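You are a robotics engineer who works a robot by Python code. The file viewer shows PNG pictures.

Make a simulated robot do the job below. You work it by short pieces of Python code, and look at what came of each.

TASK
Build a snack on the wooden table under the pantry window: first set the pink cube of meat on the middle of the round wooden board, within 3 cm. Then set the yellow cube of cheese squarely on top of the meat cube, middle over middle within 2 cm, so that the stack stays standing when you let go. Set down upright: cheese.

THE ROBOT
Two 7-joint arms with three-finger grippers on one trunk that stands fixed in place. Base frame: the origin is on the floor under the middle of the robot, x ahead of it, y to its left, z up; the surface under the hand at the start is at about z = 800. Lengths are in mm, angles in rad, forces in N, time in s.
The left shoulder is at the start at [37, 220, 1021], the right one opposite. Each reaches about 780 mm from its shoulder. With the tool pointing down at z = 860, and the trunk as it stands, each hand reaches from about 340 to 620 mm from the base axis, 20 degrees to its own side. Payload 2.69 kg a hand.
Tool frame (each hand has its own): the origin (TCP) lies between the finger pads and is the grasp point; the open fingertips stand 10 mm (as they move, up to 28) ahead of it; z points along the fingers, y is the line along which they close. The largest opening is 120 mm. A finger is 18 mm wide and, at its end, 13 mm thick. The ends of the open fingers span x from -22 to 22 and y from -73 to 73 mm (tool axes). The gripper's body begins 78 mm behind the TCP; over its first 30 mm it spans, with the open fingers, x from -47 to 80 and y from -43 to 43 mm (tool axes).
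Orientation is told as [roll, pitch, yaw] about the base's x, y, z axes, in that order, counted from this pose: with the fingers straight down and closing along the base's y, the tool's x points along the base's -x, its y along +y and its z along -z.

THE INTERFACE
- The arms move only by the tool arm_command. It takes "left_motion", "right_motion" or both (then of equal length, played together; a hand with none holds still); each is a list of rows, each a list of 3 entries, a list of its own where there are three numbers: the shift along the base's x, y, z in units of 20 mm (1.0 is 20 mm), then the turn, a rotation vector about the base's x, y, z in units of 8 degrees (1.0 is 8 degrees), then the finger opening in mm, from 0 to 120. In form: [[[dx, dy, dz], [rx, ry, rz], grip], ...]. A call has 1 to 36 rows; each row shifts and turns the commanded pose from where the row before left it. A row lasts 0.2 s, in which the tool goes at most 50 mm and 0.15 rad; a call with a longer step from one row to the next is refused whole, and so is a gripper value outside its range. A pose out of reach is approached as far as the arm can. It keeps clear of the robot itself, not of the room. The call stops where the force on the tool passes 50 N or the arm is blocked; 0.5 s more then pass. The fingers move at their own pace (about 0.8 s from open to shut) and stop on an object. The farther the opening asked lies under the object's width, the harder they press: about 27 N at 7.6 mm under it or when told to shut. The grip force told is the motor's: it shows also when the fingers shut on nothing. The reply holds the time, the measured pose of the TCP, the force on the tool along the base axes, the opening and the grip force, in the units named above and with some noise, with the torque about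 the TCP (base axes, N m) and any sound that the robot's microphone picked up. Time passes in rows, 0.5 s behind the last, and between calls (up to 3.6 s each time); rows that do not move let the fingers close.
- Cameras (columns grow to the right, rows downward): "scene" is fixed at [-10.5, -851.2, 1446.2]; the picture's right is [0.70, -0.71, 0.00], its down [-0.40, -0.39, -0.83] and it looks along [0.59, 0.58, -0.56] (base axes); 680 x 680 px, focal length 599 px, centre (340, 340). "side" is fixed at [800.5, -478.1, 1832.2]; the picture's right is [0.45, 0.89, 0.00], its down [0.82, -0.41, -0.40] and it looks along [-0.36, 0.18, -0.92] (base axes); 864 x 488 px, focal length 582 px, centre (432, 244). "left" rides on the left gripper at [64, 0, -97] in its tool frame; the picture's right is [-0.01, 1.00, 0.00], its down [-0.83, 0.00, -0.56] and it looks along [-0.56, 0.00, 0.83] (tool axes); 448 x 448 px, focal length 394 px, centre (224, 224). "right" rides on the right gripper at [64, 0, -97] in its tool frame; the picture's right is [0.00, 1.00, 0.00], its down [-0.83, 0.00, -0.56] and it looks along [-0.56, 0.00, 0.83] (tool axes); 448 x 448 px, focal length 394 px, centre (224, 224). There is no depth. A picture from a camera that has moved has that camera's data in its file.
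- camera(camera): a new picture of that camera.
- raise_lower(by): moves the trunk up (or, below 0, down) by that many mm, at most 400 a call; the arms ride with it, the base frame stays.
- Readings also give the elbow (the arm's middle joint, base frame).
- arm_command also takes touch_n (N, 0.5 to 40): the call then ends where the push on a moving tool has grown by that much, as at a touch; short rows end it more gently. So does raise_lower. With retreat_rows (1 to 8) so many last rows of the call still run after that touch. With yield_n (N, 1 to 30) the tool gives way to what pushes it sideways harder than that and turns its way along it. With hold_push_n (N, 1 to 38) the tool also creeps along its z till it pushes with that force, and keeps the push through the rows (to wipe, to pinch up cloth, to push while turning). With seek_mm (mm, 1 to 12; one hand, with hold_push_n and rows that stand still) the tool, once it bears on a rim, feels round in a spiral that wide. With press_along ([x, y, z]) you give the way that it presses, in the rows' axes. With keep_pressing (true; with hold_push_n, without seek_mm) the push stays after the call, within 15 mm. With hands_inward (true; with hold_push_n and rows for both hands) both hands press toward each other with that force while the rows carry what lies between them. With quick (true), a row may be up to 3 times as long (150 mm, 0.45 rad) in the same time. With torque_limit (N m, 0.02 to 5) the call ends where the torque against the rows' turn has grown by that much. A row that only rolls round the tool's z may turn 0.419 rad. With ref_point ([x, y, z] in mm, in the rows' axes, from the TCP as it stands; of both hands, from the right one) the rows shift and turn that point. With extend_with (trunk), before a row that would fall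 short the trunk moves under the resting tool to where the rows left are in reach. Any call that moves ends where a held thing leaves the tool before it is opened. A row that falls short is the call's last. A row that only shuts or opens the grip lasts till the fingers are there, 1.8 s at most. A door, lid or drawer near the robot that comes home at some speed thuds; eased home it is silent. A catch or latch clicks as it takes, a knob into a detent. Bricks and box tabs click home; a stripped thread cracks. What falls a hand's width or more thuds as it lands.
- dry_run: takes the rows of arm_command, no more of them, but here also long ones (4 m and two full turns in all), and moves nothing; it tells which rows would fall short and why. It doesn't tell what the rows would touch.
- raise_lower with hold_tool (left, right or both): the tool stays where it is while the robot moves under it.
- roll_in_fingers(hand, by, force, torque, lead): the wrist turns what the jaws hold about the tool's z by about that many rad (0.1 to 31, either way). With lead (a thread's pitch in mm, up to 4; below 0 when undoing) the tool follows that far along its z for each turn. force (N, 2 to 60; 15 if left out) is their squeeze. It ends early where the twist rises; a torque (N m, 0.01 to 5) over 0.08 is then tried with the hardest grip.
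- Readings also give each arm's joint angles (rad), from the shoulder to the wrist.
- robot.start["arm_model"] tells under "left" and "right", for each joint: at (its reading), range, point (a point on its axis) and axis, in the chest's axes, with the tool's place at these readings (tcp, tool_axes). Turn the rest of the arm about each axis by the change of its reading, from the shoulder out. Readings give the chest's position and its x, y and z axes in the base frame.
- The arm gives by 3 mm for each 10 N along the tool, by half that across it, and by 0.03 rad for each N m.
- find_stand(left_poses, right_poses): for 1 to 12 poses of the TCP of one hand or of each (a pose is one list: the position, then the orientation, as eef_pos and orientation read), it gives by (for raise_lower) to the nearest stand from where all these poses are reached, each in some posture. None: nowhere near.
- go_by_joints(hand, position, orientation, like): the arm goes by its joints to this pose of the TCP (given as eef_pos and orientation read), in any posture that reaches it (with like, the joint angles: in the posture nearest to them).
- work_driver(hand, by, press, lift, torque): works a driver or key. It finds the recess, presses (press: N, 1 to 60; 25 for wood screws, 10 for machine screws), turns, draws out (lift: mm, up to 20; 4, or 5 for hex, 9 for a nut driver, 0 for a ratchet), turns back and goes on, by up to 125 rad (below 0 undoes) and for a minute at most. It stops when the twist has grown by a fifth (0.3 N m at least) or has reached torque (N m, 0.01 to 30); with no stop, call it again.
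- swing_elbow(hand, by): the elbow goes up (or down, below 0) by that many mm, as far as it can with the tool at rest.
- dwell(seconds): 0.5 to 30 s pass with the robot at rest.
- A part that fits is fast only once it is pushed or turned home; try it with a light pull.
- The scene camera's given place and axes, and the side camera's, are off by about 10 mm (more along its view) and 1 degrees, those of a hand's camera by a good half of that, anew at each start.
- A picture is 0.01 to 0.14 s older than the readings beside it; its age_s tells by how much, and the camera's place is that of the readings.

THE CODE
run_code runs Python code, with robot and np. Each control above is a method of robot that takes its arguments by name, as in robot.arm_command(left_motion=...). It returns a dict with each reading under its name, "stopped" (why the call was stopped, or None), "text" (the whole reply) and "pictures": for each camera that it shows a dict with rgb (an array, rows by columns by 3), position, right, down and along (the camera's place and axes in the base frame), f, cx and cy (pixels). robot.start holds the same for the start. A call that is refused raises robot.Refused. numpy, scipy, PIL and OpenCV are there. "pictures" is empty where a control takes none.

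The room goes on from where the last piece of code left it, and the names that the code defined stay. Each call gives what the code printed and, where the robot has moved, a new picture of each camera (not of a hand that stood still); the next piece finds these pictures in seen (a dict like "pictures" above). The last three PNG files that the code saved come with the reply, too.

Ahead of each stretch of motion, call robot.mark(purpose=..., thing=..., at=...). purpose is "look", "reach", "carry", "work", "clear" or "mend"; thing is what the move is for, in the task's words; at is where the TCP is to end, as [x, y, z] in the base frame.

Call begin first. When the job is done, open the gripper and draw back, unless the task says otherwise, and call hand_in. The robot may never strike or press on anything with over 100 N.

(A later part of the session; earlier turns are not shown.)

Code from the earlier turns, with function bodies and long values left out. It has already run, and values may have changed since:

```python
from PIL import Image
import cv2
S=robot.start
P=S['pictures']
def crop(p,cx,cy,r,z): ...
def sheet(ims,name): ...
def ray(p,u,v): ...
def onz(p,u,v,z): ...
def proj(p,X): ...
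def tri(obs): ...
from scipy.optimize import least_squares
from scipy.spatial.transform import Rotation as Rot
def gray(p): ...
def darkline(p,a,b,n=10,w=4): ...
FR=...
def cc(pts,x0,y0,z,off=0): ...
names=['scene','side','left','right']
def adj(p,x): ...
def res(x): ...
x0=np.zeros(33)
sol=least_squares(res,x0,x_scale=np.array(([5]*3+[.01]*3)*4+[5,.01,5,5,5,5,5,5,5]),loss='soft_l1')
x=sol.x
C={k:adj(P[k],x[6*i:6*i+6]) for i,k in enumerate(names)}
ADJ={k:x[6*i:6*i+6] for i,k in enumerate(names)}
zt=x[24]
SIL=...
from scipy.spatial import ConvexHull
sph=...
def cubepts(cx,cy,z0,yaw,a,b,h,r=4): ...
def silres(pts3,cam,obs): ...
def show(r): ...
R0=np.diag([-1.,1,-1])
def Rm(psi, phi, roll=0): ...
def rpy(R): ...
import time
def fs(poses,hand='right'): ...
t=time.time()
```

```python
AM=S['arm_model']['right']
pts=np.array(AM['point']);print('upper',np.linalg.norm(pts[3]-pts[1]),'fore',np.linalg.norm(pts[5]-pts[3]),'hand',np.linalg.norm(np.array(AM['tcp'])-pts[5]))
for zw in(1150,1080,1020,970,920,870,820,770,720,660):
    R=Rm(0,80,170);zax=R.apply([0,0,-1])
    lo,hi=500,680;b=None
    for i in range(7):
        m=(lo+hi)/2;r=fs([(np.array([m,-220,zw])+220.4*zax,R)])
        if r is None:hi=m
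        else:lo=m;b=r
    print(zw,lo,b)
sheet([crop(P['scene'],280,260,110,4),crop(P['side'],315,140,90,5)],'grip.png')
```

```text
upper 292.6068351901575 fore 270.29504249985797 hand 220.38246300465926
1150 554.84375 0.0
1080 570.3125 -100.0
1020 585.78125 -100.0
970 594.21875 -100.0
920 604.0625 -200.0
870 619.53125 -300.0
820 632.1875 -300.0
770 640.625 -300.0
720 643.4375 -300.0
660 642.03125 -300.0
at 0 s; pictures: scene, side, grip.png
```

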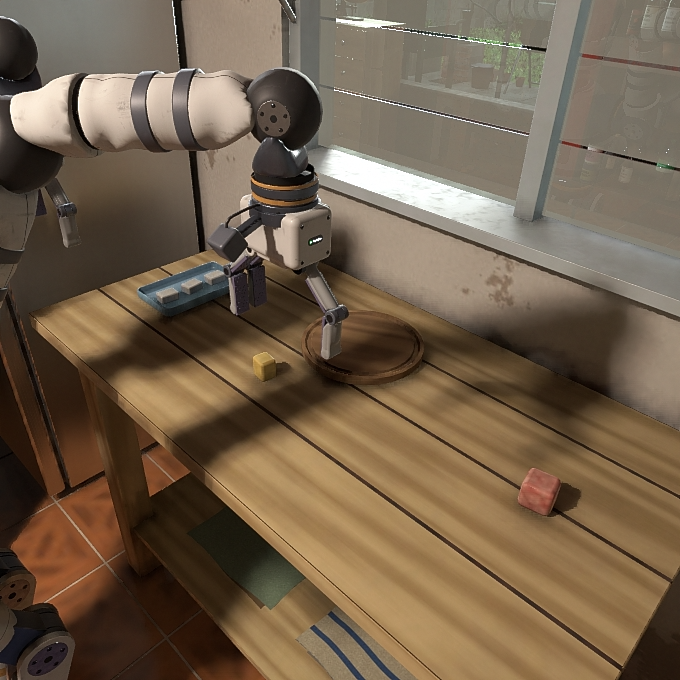

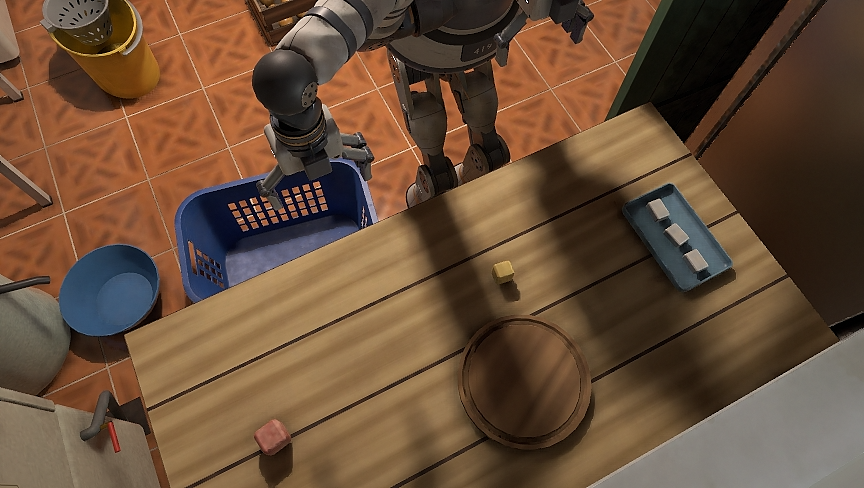

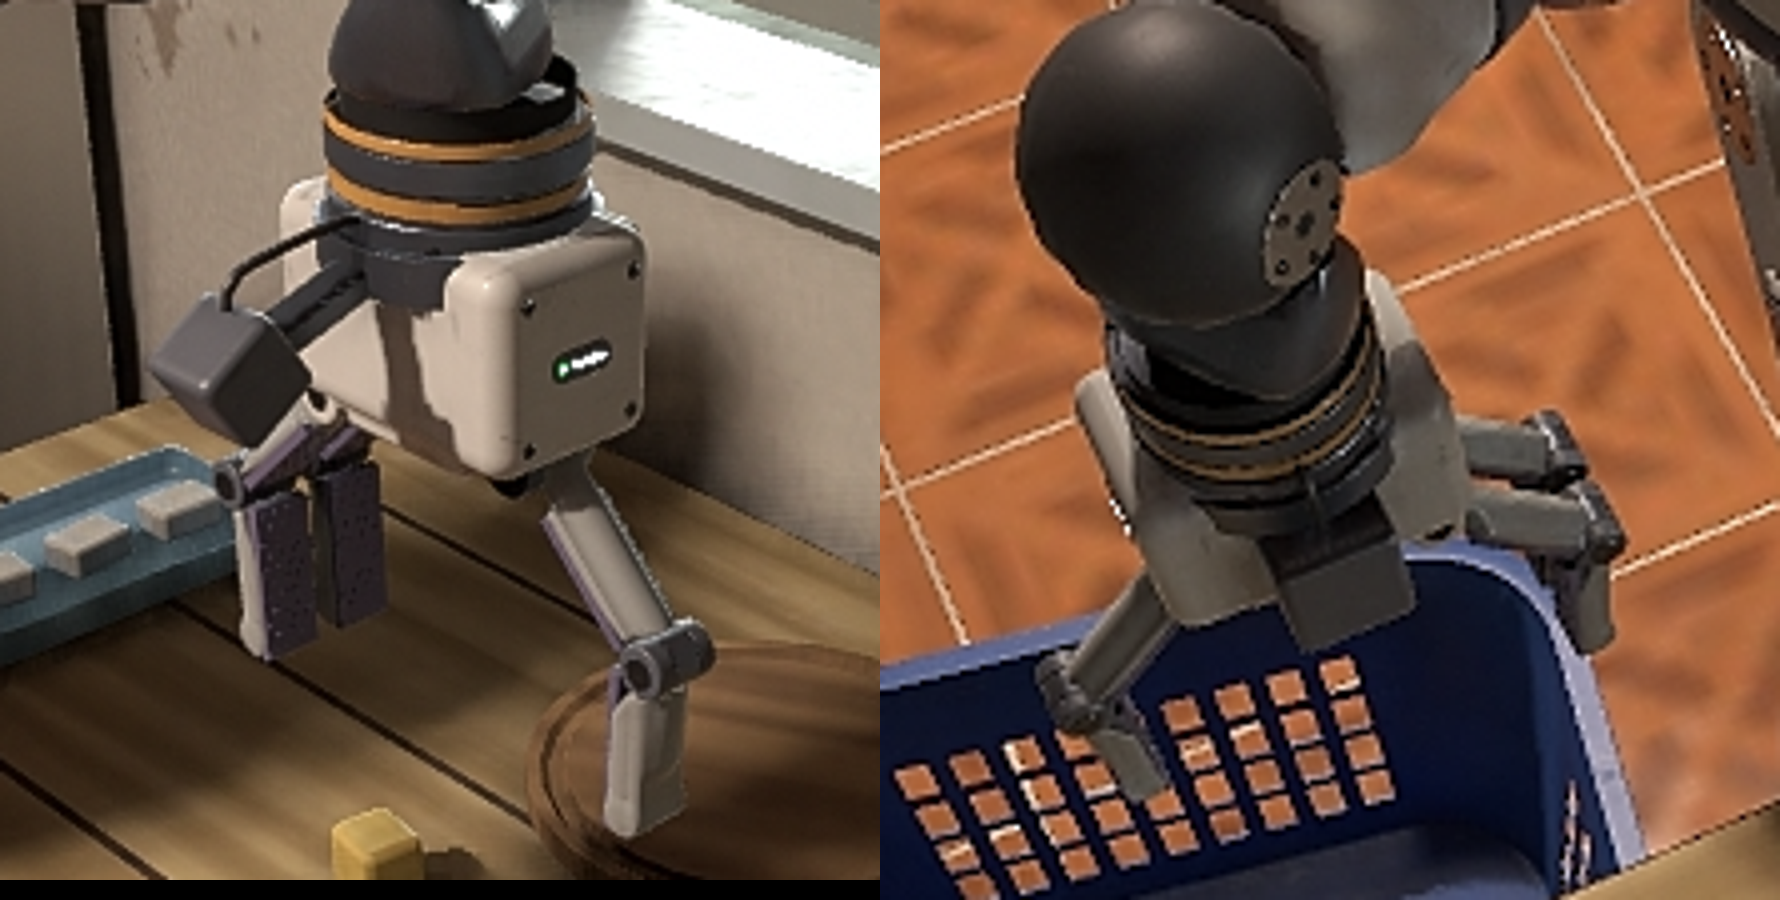

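```python
from scipy.spatial.transform import Slerp
from scipy.interpolate import CubicSpline, PchipInterpolator
cmd={'p':np.array(S['right_eef_pos'],float),'R':Rot.from_euler('xyz',S['right_orientation']),'g':120.}
def rows_from(ps,Rs,gs):
    rows=[];p=cmd['p'];R=cmd['R']
    for q,Q,g in zip(ps,Rs,gs):
        rows.append([[float(v) for v in (np.array(q)-p)/20],[float(v) for v in np.degrees((Q*R.inv()).as_rotvec())/8],float(g)]);p=np.array(q);R=Q
    return rows
def bez(ctrl,s):
    c=[np.array(v,float) for v in ctrl]
    while len(c)>1:c=[(1-s)*a+s*b for a,b in zip(c[:-1],c[1:])]
    return c[0]
def plan(ctrl,R1=None,g1=None,n=12,rspan=(0,1)):
    R1=cmd['R'] if R1 is None else R1;g1=cmd['g'] if g1 is None else g1
    t=np.arange(1,n+1)/n;s=0.35*t+0.65*(3*t**2-2*t**3)
    sl=Slerp([0,1],Rot.concatenate([cmd['R'],R1]))
    ps=[bez([cmd['p']]+list(ctrl),v) for v in s]
    Rs=[sl(float(np.clip((v-rspan[0])/(rspan[1]-rspan[0]),0,1))) for v in s]
    return ps,Rs,[g1]*n
for xw in (575,585,590,595,600):
    R=Rm(0,50);p=np.array([xw,-220,1030])+220.4*R.apply([0,0,-1])
    r=robot.dry_run(right_motion=rows_from(*plan([p],R,n=20)));print(xw,r['text'])
pl=plan([[568,-588,1060]],Rm(-74,60),90,n=16)
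r=robot.dry_run(right_motion=rows_from(*pl));print(r)
# camera housing corners in the tool frame (near side, assumed y=-13)
for u,v in[(150,368),(208,395),(252,447),(310,378),(265,315),(205,295)]:
    o,d=ray(C['scene'],170+u/4,150+v/4)
    for yy in(-14,14):
        X=o+d*(-434.3+yy-o[1])/d[1];print((u,v),yy,R0@(X-cmd['p']),end='   ')
    print()
```

```text
575 every row is in reach
585 every row is in reach
590 every row is in reach
595 every row is in reach
600 every row is in reach
{'stopped': None, 'text': 'every row is in reach', 'every row is in reach': '', 'pictures': {}}
(150, 368) -14 [ 101.08  -14.   -134.59]   (150, 368) 14 [  82.66   14.   -119.32]   
(208, 395) -14 [  86.93  -14.   -123.77]   (208, 395) 14 [  67.52   14.   -107.75]   
(252, 447) -14 [  76.29  -14.   -107.52]   (252, 447) 14 [ 56.15  14.   -90.37]   
(310, 378) -14 [  58.85  -14.   -119.03]   (310, 378) 14 [  37.49   14.   -102.68]   
(265, 315) -14 [  70.13  -14.   -137.69]   (265, 315) 14 [  49.56   14.   -122.64]   
(205, 295) -14 [  85.48  -14.   -146.76]   (205, 295) 14 [  65.97   14.   -132.34]
at 0 s; pictures: scene, side
```

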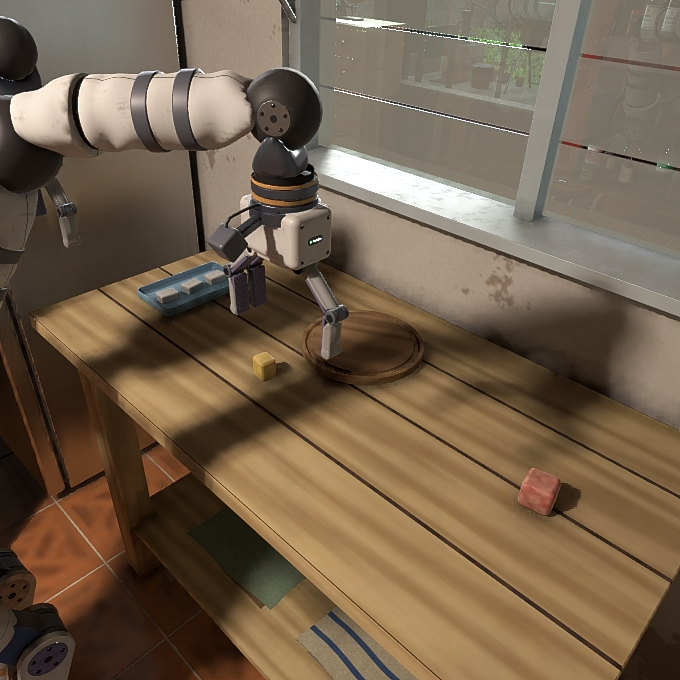

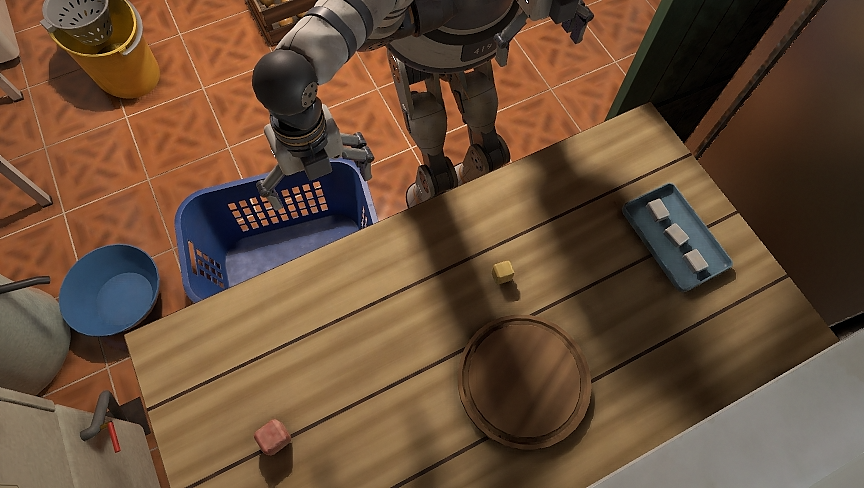

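```python
for xw in (605,610,620,640):
    R=Rm(0,50);p=np.array([xw,-220,1030])+220.4*R.apply([0,0,-1])
    r=robot.dry_run(right_motion=rows_from(*plan([p],R,n=20)));print(xw,r['text'])
for psi in(-72,-76,-80):
    R=Rm(psi,60);p=np.array([604,-669,833.])-10*np.array([np.cos(np.radians(psi)),np.sin(np.radians(psi)),0])+[-33,0,150]
    w=p-220.4*R.apply([0,0,-1])
    r=robot.dry_run(right_motion=rows_from(*plan([p],R,n=20)));print(psi,np.linalg.norm(w-[38,-220,1021]),r['text'])
```

```text
605 right hand would fall short: row 20 (row 20: the arm is stretched; short by 7.0 mm and 0.017 rad; the last pose is in reach with the trunk moved by -50.0 mm; with extend_with the robot looks for a place from which the rows are in reach)
610 right hand would fall short: row 19, 20 (row 19: the arm is stretched; short by 4.0 mm and 0.0 rad; the last pose is in reach with the trunk moved by -50.0 mm; with extend_with the robot looks for a place from which the rows are in reach)
620 right hand would fall short: row 18, 19, 20 (row 18: the arm is stretched; short by 6.0 mm and 0.0 rad; no clear posture reaches the last pose from here; with extend_with the robot looks for a place from which the rows are in reach)
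640 right hand would fall short: row 17, 18, 19, 20 (row 17: the arm is stretched; short by 20.0 mm and 0.035 rad; no clear posture reaches the last pose from here; with extend_with the robot looks for a place from which the rows are in reach)
-72 541.7824745840429 every row is in reach
-76 551.747102994314 every row is in reach
-80 562.5180552705815 every row is in reach
at 0 s; pictures: scene, side
```

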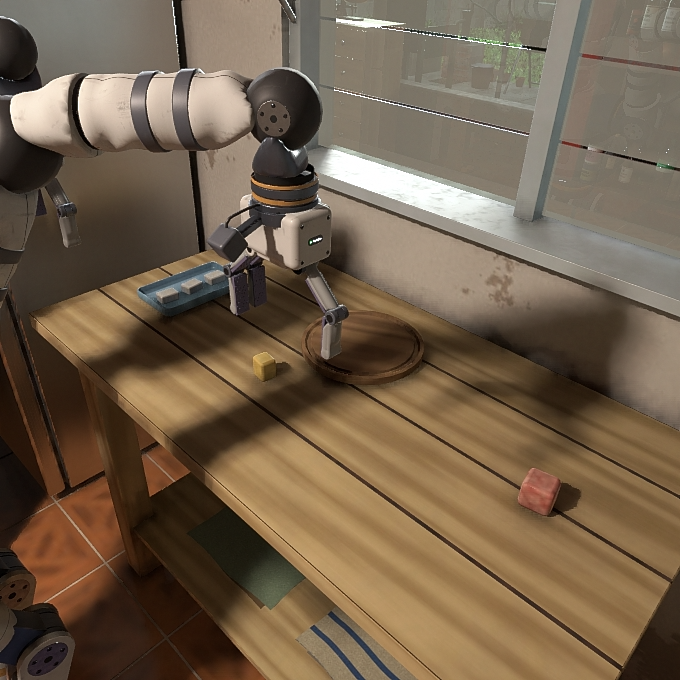

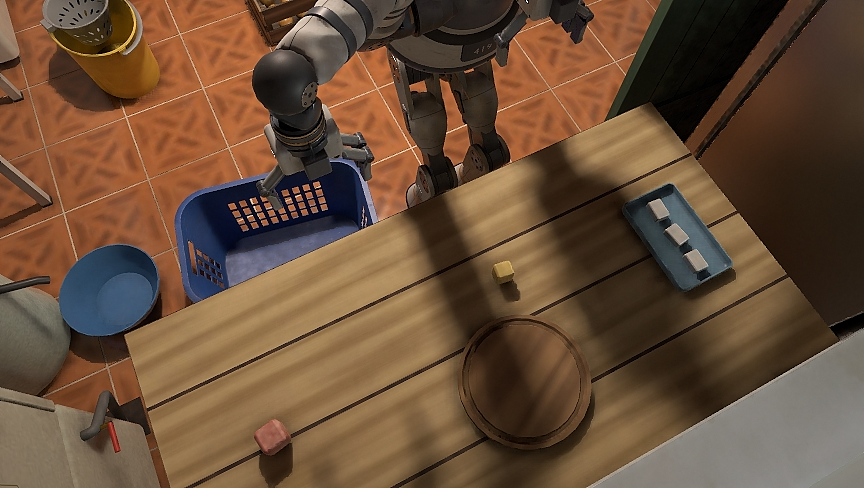

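```python
def brief(r):
    for k in('stopped','clock','right_eef_pos','right_orientation','right_contact_force','right_wrist_torque','right_width','right_grasp_force','right_joint angles','right_elbow','left_eef_pos','left_orientation','chest position','chest axes','trunk travel left (down, up)'):
        print(k,r.get(k))
    print([l for l in r['text'].split('\n') if not l.startswith(('left_','right_','chest','clock','trunk'))])
def go(pl,extra=0,**kw):
    ps,Rs,gs=pl
    rows=rows_from(ps,Rs,gs)+[[[0,0,0],[0,0,0],float(gs[-1])]]*extra
    d=robot.dry_run(right_motion=rows)
    if 'every row is in reach' not in d['text']:
        print('NOT RUN:',d['text']);return None
    r=robot.arm_command(right_motion=rows,**kw)
    if r['stopped']:
        cmd['p']=np.array(r['right_eef_pos'],float);cmd['R']=Rot.from_euler('xyz',r['right_orientation'])
    else:
        cmd['p']=np.array(ps[-1],float);cmd['R']=Rs[-1]
    cmd['g']=gs[-1]
    brief(r);print('cmd',cmd['p'],cmd['R'].as_euler('xyz').round(3).tolist());return r
robot.mark(purpose='reach',thing='pink cube of meat',at=[602,-659,834])
r=go(plan([[575,-590,1048]],Rm(-76,60),90,n=16))
```

```text
stopped None
clock 3.8
right_eef_pos [573.8, -588.3, 1049.1]
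right_orientation [0.004, -1.049, -1.329]
right_contact_force [0.6, 0.2, 0.0]
right_wrist_torque [0.05, -0.03, -0.01]
right_width 90.0
right_grasp_force 0.0
right_joint angles [2.149, -0.014, -1.698, 0.757, 0.904, -0.944, 0.688]
right_elbow [320.8, -243.5, 1088.6]
left_eef_pos [281.1, -27.0, 1099.6]
left_orientation [-0.002, -0.002, 0.002]
chest position [19.5, 0.9, 1027.9]
chest axes [[0.939, 0.0, -0.3439], [0.0, 1.0, -0.0001], [0.3439, 0.0001, 0.939]]
trunk travel left (down, up) [-387.0, 51.0]
["right joints allow a turn about the tool's z of: [2.269, -4.014]"]
cmd [ 575. -590. 1048.] [0.0, -1.047, -1.326]
at 4 s; pictures: scene, right, side
```

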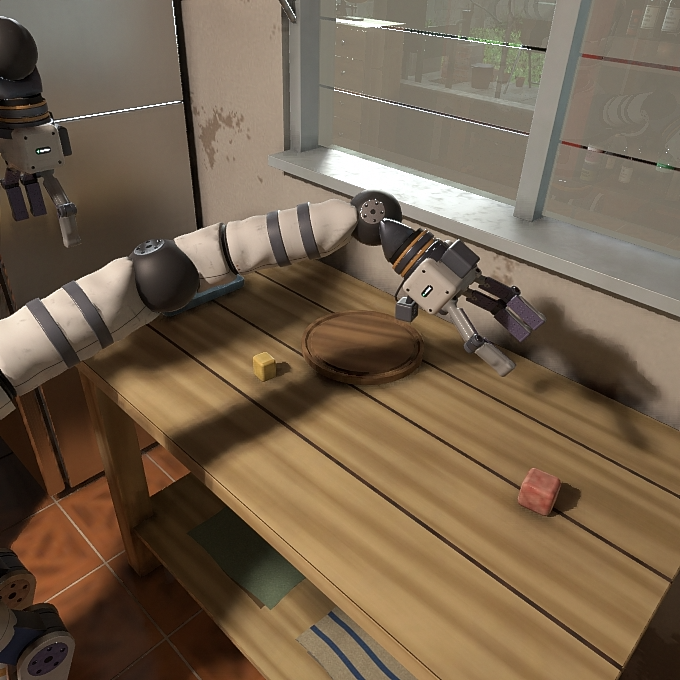

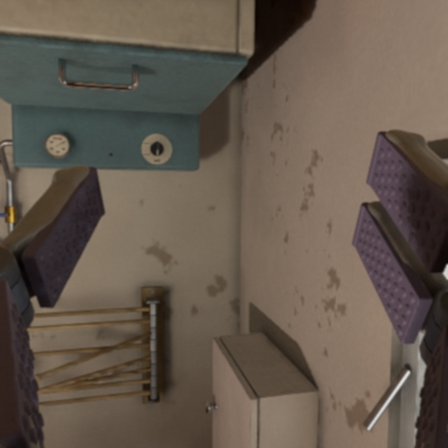

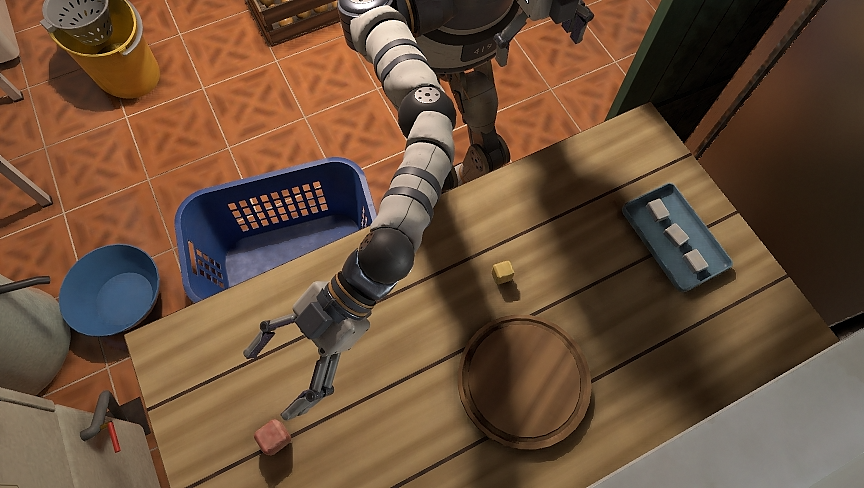

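```python
P1=dict(seen)
r=robot.raise_lower(by=-150);brief(r)
```

```text
stopped None
clock 6.2
right_eef_pos [575.4, -590.4, 899.1]
right_orientation [0.008, -1.049, -1.331]
right_contact_force [-0.1, -0.2, -0.2]
right_wrist_torque [0.02, -0.01, 0.0]
right_width 90.0
right_grasp_force 0.1
right_joint angles [2.649, -0.106, -1.239, 1.049, 0.391, -0.686, 0.766]
right_elbow [333.7, -214.7, 990.7]
left_eef_pos [313.2, -26.1, 912.2]
left_orientation [-0.001, 0.168, 0.002]
chest position [54.8, 0.3, 878.7]
chest axes [[0.8212, 0.0, -0.5707], [0.0, 1.0, 0.0001], [0.5707, -0.0001, 0.8212]]
trunk travel left (down, up) [-237.0, 201.0]
['the left hand was carried 32.0 mm aside']
at 6 s; pictures: scene, right, left, side
```

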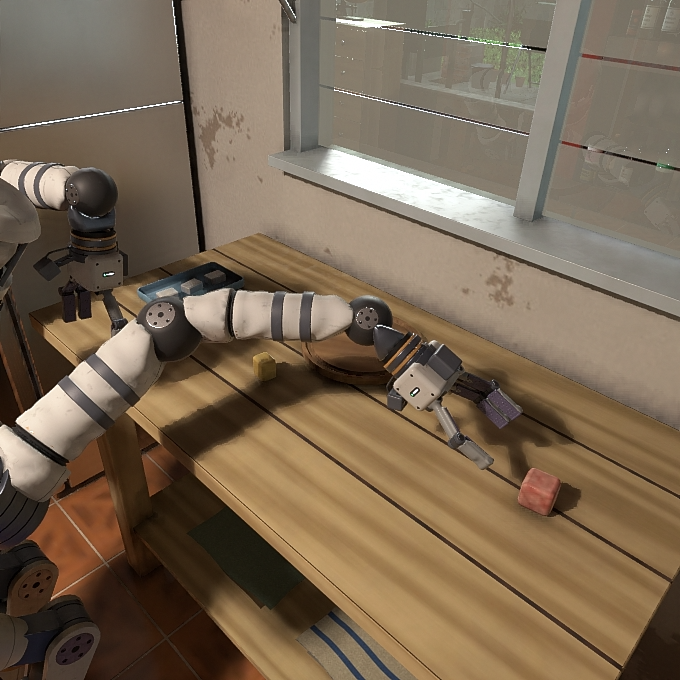

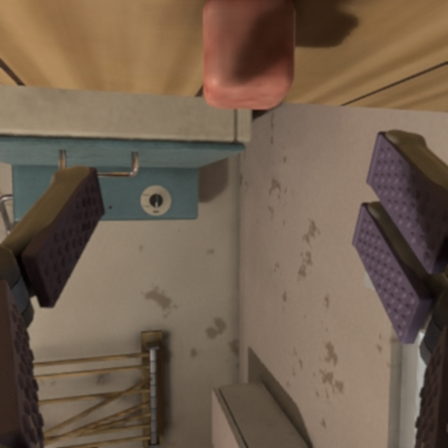

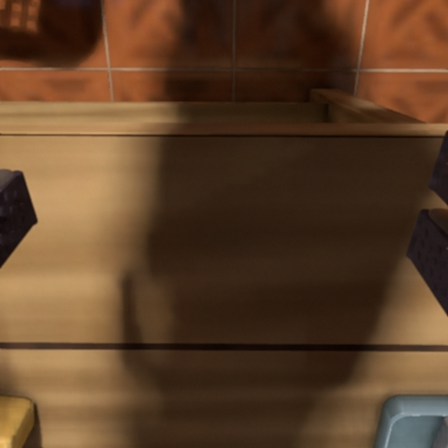

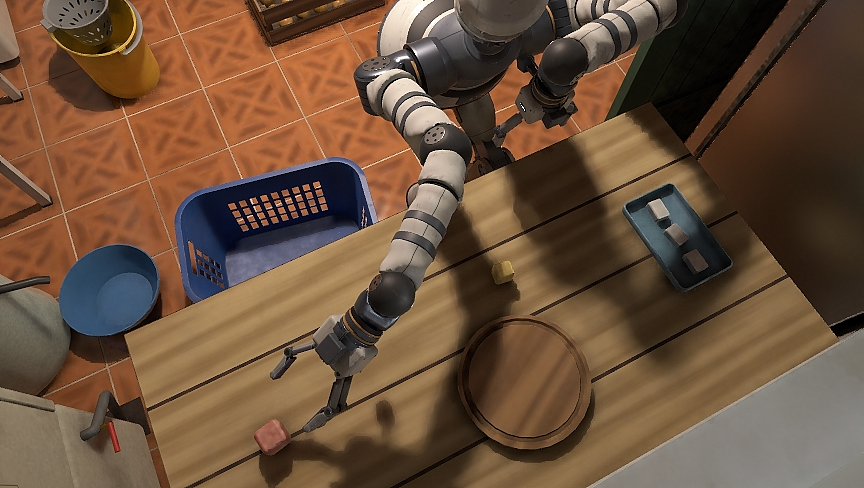

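```python
P2=dict(seen)
def frame(p): return np.stack([p['right'],p['down'],p['along']],1)
def hand(p,k='right'):
    T=frame(p)@frame(P[k]).T
    return adj(p,np.r_[T@ADJ[k][:3],T@ADJ[k][3:]])
def overlay(p,items,z=2):
    im=cv2.resize(p['rgb'],None,fx=z,fy=z,interpolation=cv2.INTER_CUBIC).copy()
    for cam,pts,col in items:
        q=proj(cam,pts);h=ConvexHull(q);cv2.polylines(im,[np.round(q[h.vertices]*z).astype(np.int32)],True,col,1)
    return Image.fromarray(im)
M=cubepts(604,-669,zt,0.175,42,42,42)
overlay(P2['right'],[(P2['right'],M,(0,255,255)),(hand(P2['right']),M,(0,255,0))]).save('o.png')
hc=hand(P2['right'])
for u,v in[(447,63),(342,105),(0,62),(23,85)]:print(onz(hc,u,v,zt),onz(P2['right'],u,v,zt))
print(onz(C['scene'],622.5,668,zt))
lc=hand(P2['left'],'left')
for u,v in[(20,346),(430,348),(20,134),(430,136)]:print(onz(lc,u,v,zt),onz(P2['left'],u,v,zt))
print(onz(C['left'],224,75.5,zt))
```

```text
[ 764.79 -713.98  798.56] [ 767.32 -716.14  798.56]
[ 762.4  -848.34  798.56] [ 763.56 -847.51  798.56]
[ 460.06 -791.96  798.56] [ 463.25 -791.78  798.56]
[ 461.19 -851.88  798.56] [ 464.94 -849.66  798.56]
[ 462.84 -850.56  798.56]
[ 459.84 -170.15  798.56] [ 457.2  -171.28  798.56]
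[459.35 117.64 798.56] [459.43 118.3  798.56]
[ 311.51 -139.29  798.56] [ 308.57 -139.56  798.56]
[311.55  85.59 798.56] [310.09  86.77 798.56]
[312.6  -28.33 798.56]
at 6 s; pictures: o.png
```

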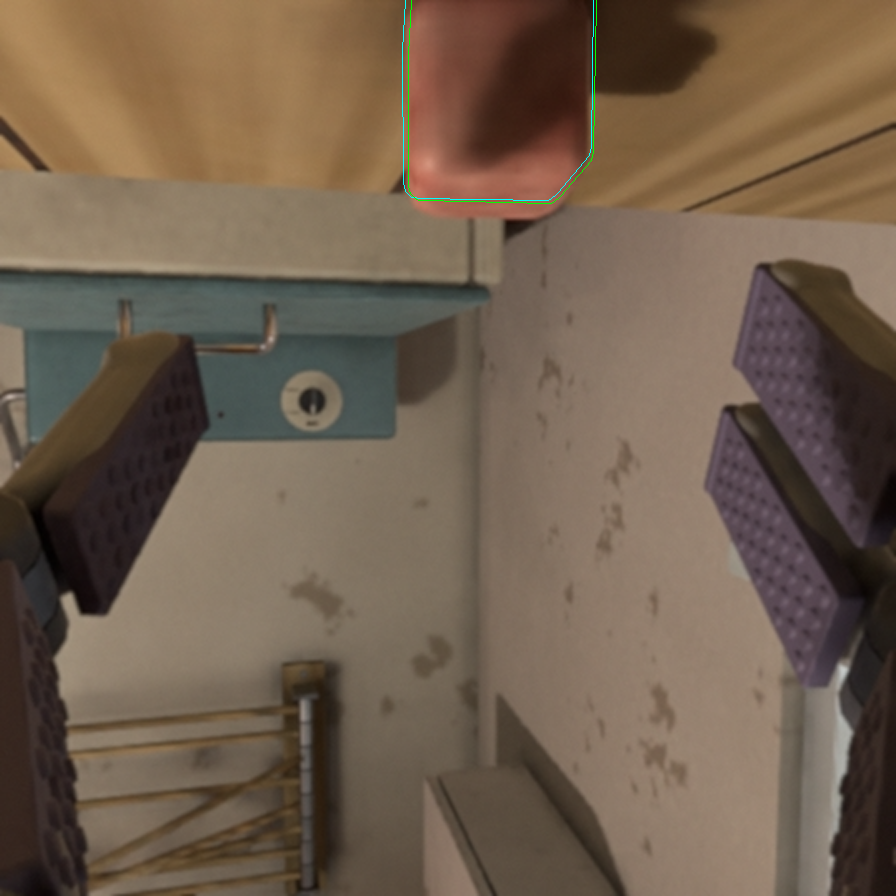

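```python
obs=np.array([(408,40),(407,110),(407,175),(418,207),(460,216),(520,218),(555,213),(578,185),(588,150),(590,80),(591,30)])/2
def f(q):
    pts=cubepts(q[0],q[1],zt,*q[2:7])
    return np.concatenate([silres(pts,C[k],o+q[7+2*i:9+2*i]) for i,(k,o) in enumerate(SIL['meat'].items())]+[silres(pts,hc,obs+q[11:13]),q[7:11]*0.4,q[11:]*0.3])
s=least_squares(f,[604,-669,.17,42,42,42,5]+[0]*6);print(s.x,np.degrees(s.x[2]),s.cost)
print(onz(hc,248,0,zt),onz(hc,250,108,842),onz(hc,250,82,842))
for u,v in[(757/2,265/2),(735/2,362/2),(726/2,408/2),(705/2,485/2),(190/2,337/2),(210/2,425/2)]:
    o,d=ray(hc,u,v);Rt=Rot.from_euler('xyz',r['right_orientation']).as_matrix()@R0
    o=Rt.T@(o-r['right_eef_pos']);d=Rt.T@d;yy=45*np.sign(u-224);print('tip',o+d*(yy-o[1])/d[1])
Image.fromarray(P2['right']['rgb'][:130,170:370]).resize((1200,780),Image.BICUBIC).save('o.png')
```

```text
[ 603.89 -670.26    0.2    42.53   44.07   45.62    7.7     0.74    0.58
   -0.03    0.07   -0.69   -1.66] 11.673190019625958 2.452832374836398
[ 602.65 -663.51  798.56] [ 614.19 -695.04  842.  ] [ 598.31 -645.66  842.  ]
tip [20.94 45.   17.85]
tip [ 4.31 45.   17.51]
tip [-4.11 45.   16.73]
tip [-21.4   45.    17.94]
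tip [  7.55 -45.    18.63]
tip [-10.47 -45.    20.02]
at 6 s; pictures: o.png
```

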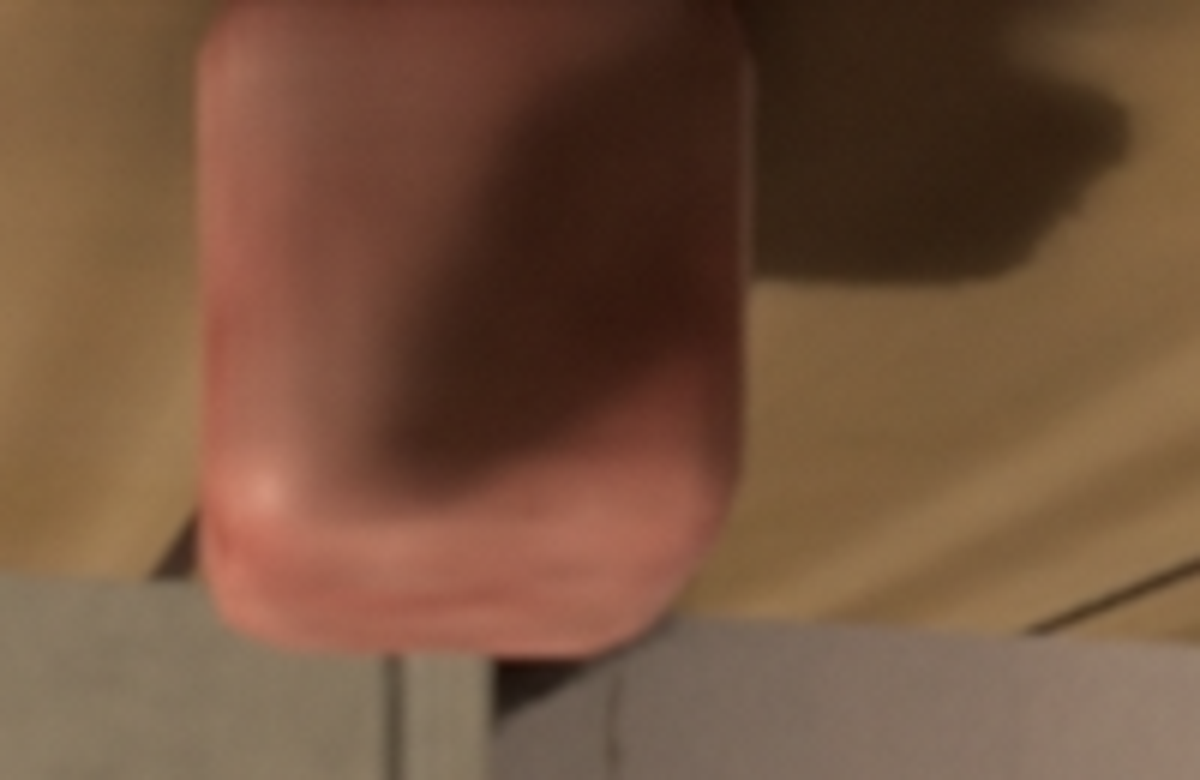

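```python
cmd['p']=cmd['p']+[0,0,-150]
robot.mark(purpose='reach',thing='pink cube of meat',at=[601.5,-661,837])
r=go(plan([[590,-618,862],[601.5,-661,837]],None,80,n=9))
```

```text
stopped None
clock 8.3
right_eef_pos [600.0, -661.2, 837.5]
right_orientation [0.003, -1.045, -1.33]
right_contact_force [-0.1, 0.1, -0.3]
right_wrist_torque [0.0, 0.03, 0.0]
right_width 80.4
right_grasp_force 0.2
right_joint angles [2.44, 0.22, -1.253, 0.576, 0.384, -0.764, 0.888]
right_elbow [337.9, -311.5, 927.0]
left_eef_pos [313.3, -26.0, 911.8]
left_orientation [0.001, 0.172, 0.003]
chest position [54.8, 0.4, 878.7]
chest axes [[0.8212, 0.0, -0.5706], [0.0, 1.0, 0.0], [0.5706, 0.0, 0.8212]]
trunk travel left (down, up) [-237.0, 201.0]
["right joints allow a turn about the tool's z of: [2.269, -4.189]"]
cmd [ 601.5 -661.   837. ] [0.0, -1.047, -1.326]
at 8 s; pictures: scene, right, side
```

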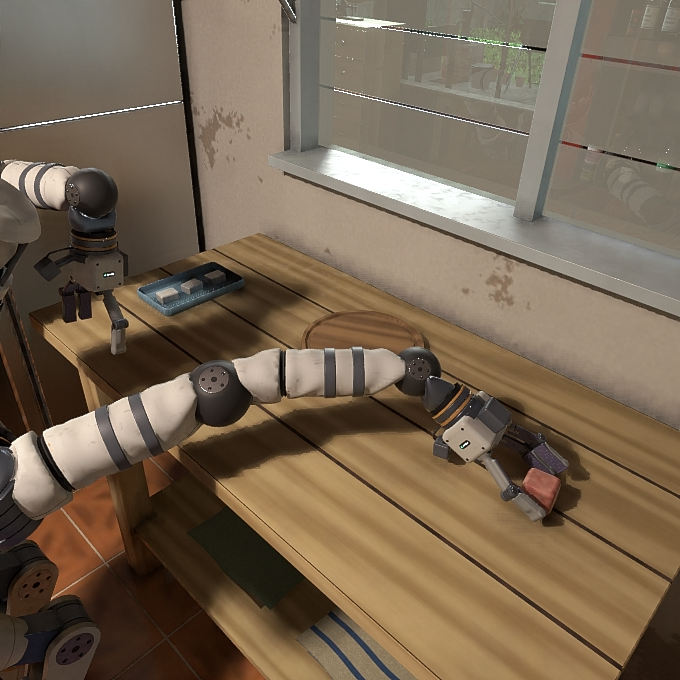

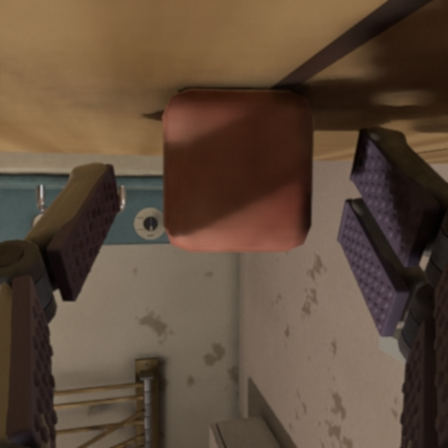

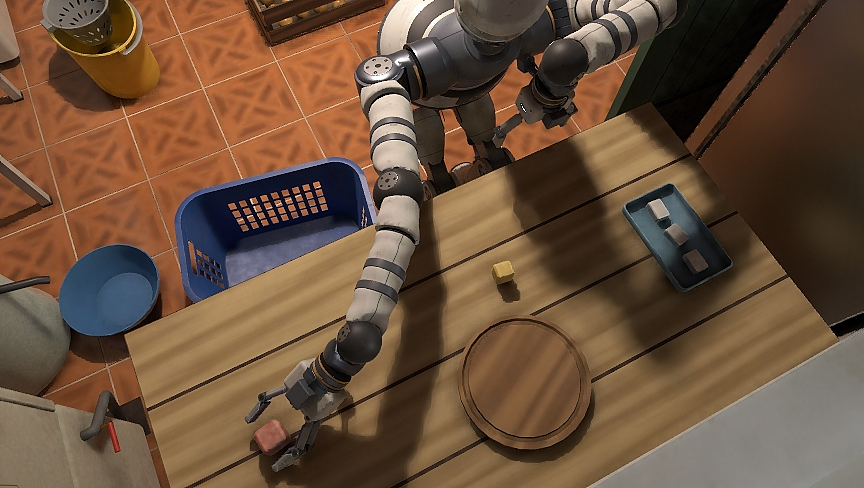

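```python
P3=dict(seen);hc3=hand(P3['right'])
obs3=np.array([(163,125),(163.5,170),(164.5,220),(171,243),(195,251),(240,251.5),(280,251),(303,243),(311,215),(312.5,165),(312.5,120),(303,96),(275,90),(235,89.5),(195,89.5),(171,98)])
def f(q):
    pts=cubepts(q[0],q[1],q[15],*q[2:7])
    return np.concatenate([silres(pts,C[k],o+q[7+2*i:9+2*i]) for i,(k,o) in enumerate(SIL['meat'].items())]+[silres(pts,hc,obs+q[11:13]),silres(pts,hc3,obs3+q[13:15]),q[7:11]*0.3,q[11:15]*0.3])
s=least_squares(f,[604,-669,.17,42,42,42,5]+[0]*8+[799]);print(s.x,np.degrees(s.x[2]),s.cost);MEAT=s.x
sheet([crop(P3['scene'],535,480,55,6),crop(P3['side'],280,430,55,6)],'o.png')
```

```text
[ 604.51 -669.74    0.21   42.31   44.03   45.65    7.52    0.7    -0.15
    0.3     0.24    0.8    -0.63   -1.1     0.63  799.13] 11.966374780372407 3.9093491313608335
at 8 s; pictures: o.png
```

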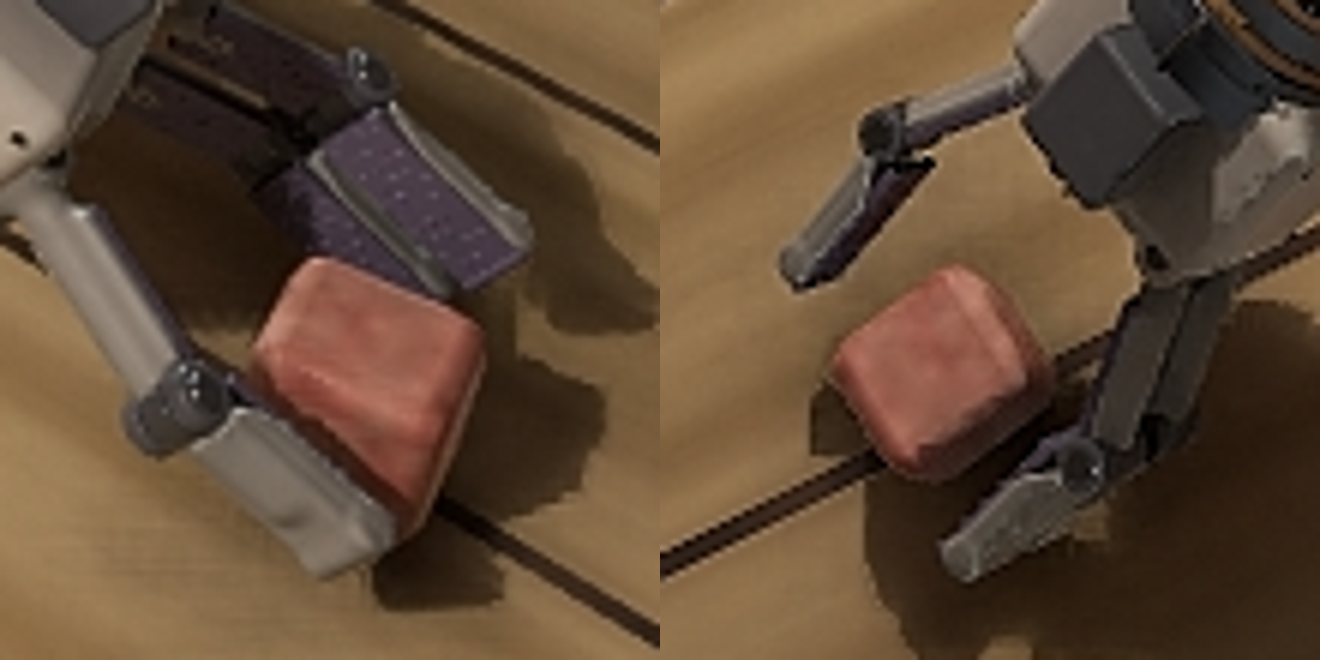

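```python
def grip(g,n=1):
    r=robot.arm_command(right_motion=[[[0,0,0],[0,0,0],g]]*n);cmd['g']=g;brief(r);return r
r=grip(36)
```

```text
stopped None
clock 9.5
right_eef_pos [599.8, -661.3, 837.6]
right_orientation [0.008, -1.047, -1.334]
right_contact_force [-0.6, -0.3, 0.1]
right_wrist_torque [0.03, -0.01, 0.01]
right_width 40.0
right_grasp_force 13.9
right_joint angles [2.442, 0.22, -1.251, 0.579, 0.384, -0.763, 0.887]
right_elbow [337.9, -311.5, 927.0]
left_eef_pos [313.2, -26.0, 911.7]
left_orientation [0.001, 0.172, 0.003]
chest position [54.7, 0.4, 878.7]
chest axes [[0.8213, 0.0, -0.5705], [0.0, 1.0, 0.0], [0.5705, 0.0, 0.8213]]
trunk travel left (down, up) [-237.0, 201.0]
["right joints allow a turn about the tool's z of: [2.269, -4.189]"]
at 10 s; pictures: scene, right, side
```

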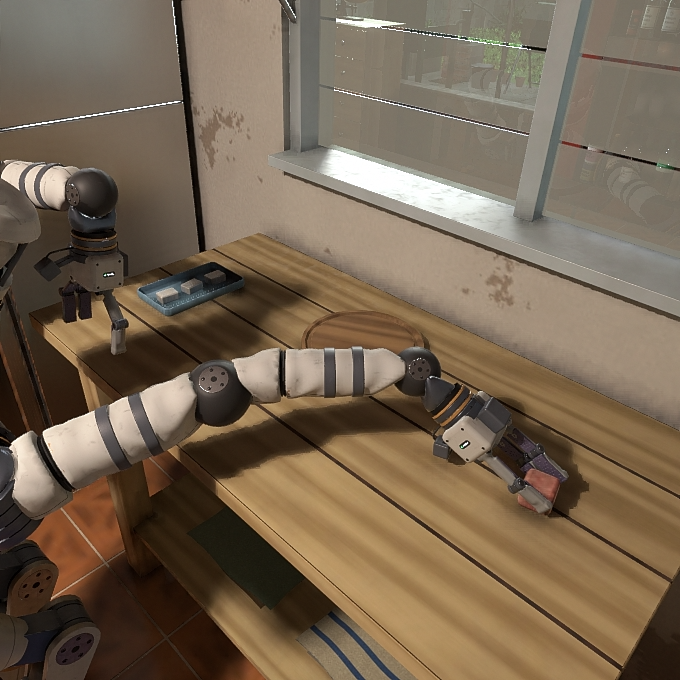

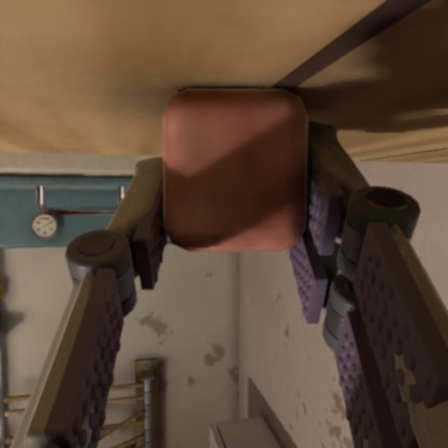

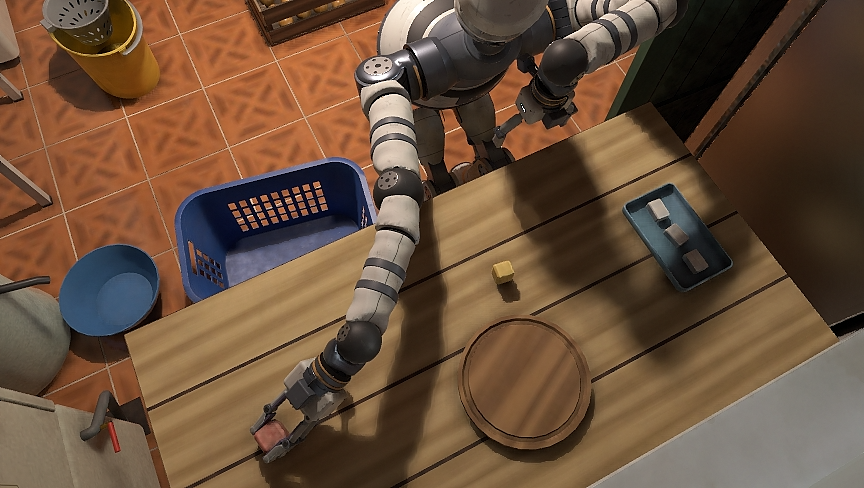

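```python
P4=dict(seen)
SH=np.array([71.2,-220,867.3])
def wd(pl):
    return [(np.round(p).tolist(),round(float(np.linalg.norm(p-220.4*R.apply([0,0,-1])-SH)))) for p,R in zip(pl[0],pl[1])]
pl=plan([[596,-655,945],[670,-480,940],[697,-250.3,950],[697.2,-250.3,866]],Rm(0,60),None,n=22,rspan=(0.03,0.9))
print(wd(pl))
assert max(d for _,d in wd(pl))<556
robot.mark(purpose='carry',thing='pink cube of meat',at=[697.2,-250.3,855])
r=go(pl)
```

```text
[([601.0, -660.0, 845.0], 554), ([601.0, -658.0, 856.0], 551), ([603.0, -653.0, 868.0], 545), ([605.0, -644.0, 880.0], 539), ([609.0, -632.0, 892.0], 531), ([614.0, -614.0, 903.0], 523), ([621.0, -592.0, 913.0], 515), ([629.0, -565.0, 920.0], 506), ([637.0, -534.0, 926.0], 497), ([647.0, -500.0, 931.0], 489), ([656.0, -463.0, 933.0], 482), ([664.0, -427.0, 933.0], 475), ([672.0, -391.0, 931.0], 470), ([679.0, -357.0, 928.0], 467), ([685.0, -328.0, 923.0], 463), ([689.0, -303.0, 916.0], 461), ([692.0, -283.0, 908.0], 459), ([695.0, -268.0, 899.0], 457), ([696.0, -259.0, 890.0], 455), ([697.0, -253.0, 881.0], 453), ([697.0, -251.0, 872.0], 451), ([697.0, -250.0, 866.0], 450)]
stopped None
clock 15.8
right_eef_pos [696.8, -249.8, 867.4]
right_orientation [-0.004, -1.045, 0.003]
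right_contact_force [0.4, 0.7, -1.3]
right_wrist_torque [0.02, 0.0, 0.03]
right_width 40.0
right_grasp_force 14.4
right_joint angles [2.618, 0.757, 1.274, 1.491, -2.068, -0.869, 0.988]
right_elbow [284.0, -402.5, 958.0]
left_eef_pos [313.5, -26.2, 911.8]
left_orientation [0.001, 0.172, 0.003]
chest position [54.9, 0.3, 878.7]
chest axes [[0.8211, 0.0001, -0.5707], [0.0, 1.0, 0.0001], [0.5707, -0.0001, 0.8211]]
trunk travel left (down, up) [-237.0, 201.0]
["right joints allow a turn about the tool's z of: [2.269, -4.189]"]
cmd [ 697.2 -250.3  866. ] [-0.0, -1.047, 0.0]
at 16 s; pictures: scene, right, side
```

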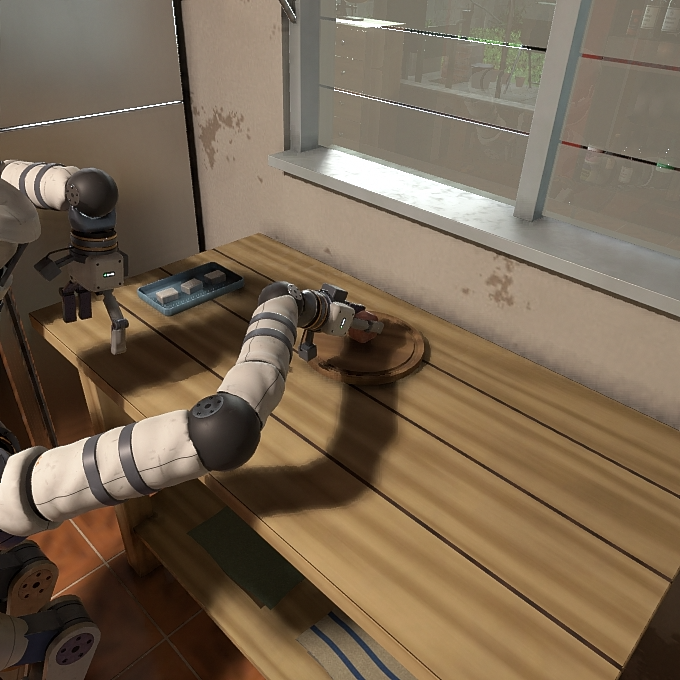

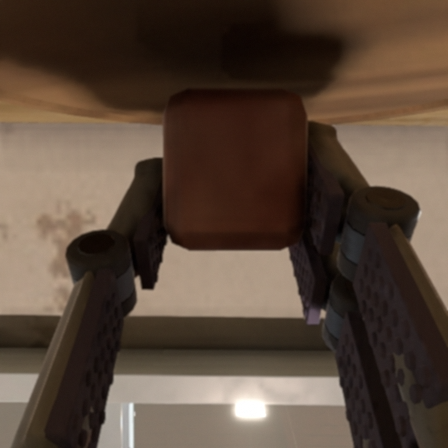

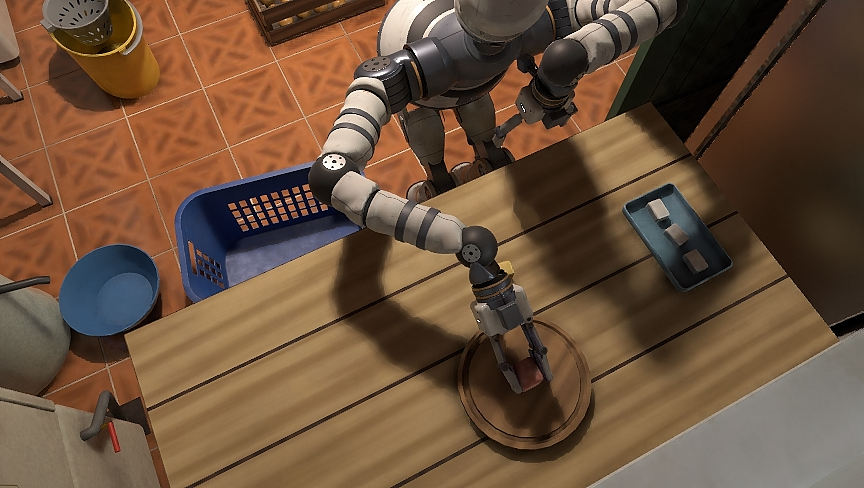

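```python
print(proj(C['side'],[706.5,-249,874]),onz(C['side'],528,373,874))
r=go(plan([[697.2,-250.3,850]],None,None,n=8),touch_n=2.5)
```

```text
[529.73 372.25] [ 706.27 -252.17  874.  ]
stopped stopped in row 7 (right hand): the force on the tool changed by as much as was asked; the commanded pose now lies on the row's line, as far along as the tool got
clock 17.7
right_eef_pos [697.3, -250.0, 857.1]
right_orientation [-0.002, -1.044, 0.0]
right_contact_force [0.8, 0.8, 0.1]
right_wrist_torque [0.04, 0.01, 0.0]
right_width 40.0
right_grasp_force 14.1
right_joint angles [2.602, 0.763, 1.264, 1.504, -2.096, -0.855, 1.016]
right_elbow [280.6, -403.4, 953.0]
left_eef_pos [313.3, -26.1, 911.9]
left_orientation [0.001, 0.172, 0.003]
chest position [54.7, 0.4, 878.7]
chest axes [[0.8213, 0.0, -0.5706], [0.0, 1.0, 0.0], [0.5706, 0.0, 0.8213]]
trunk travel left (down, up) [-236.0, 202.0]
["right joints allow a turn about the tool's z of: [2.443, -4.189]", "stopped in row 7 (right hand): the force on the tool changed by as much as was asked; the commanded pose now lies on the row's line, as far along as the tool got"]
cmd [ 697.3 -250.   857.1] [-0.002, -1.044, 0.0]
at 18 s; pictures: scene, right, side
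```

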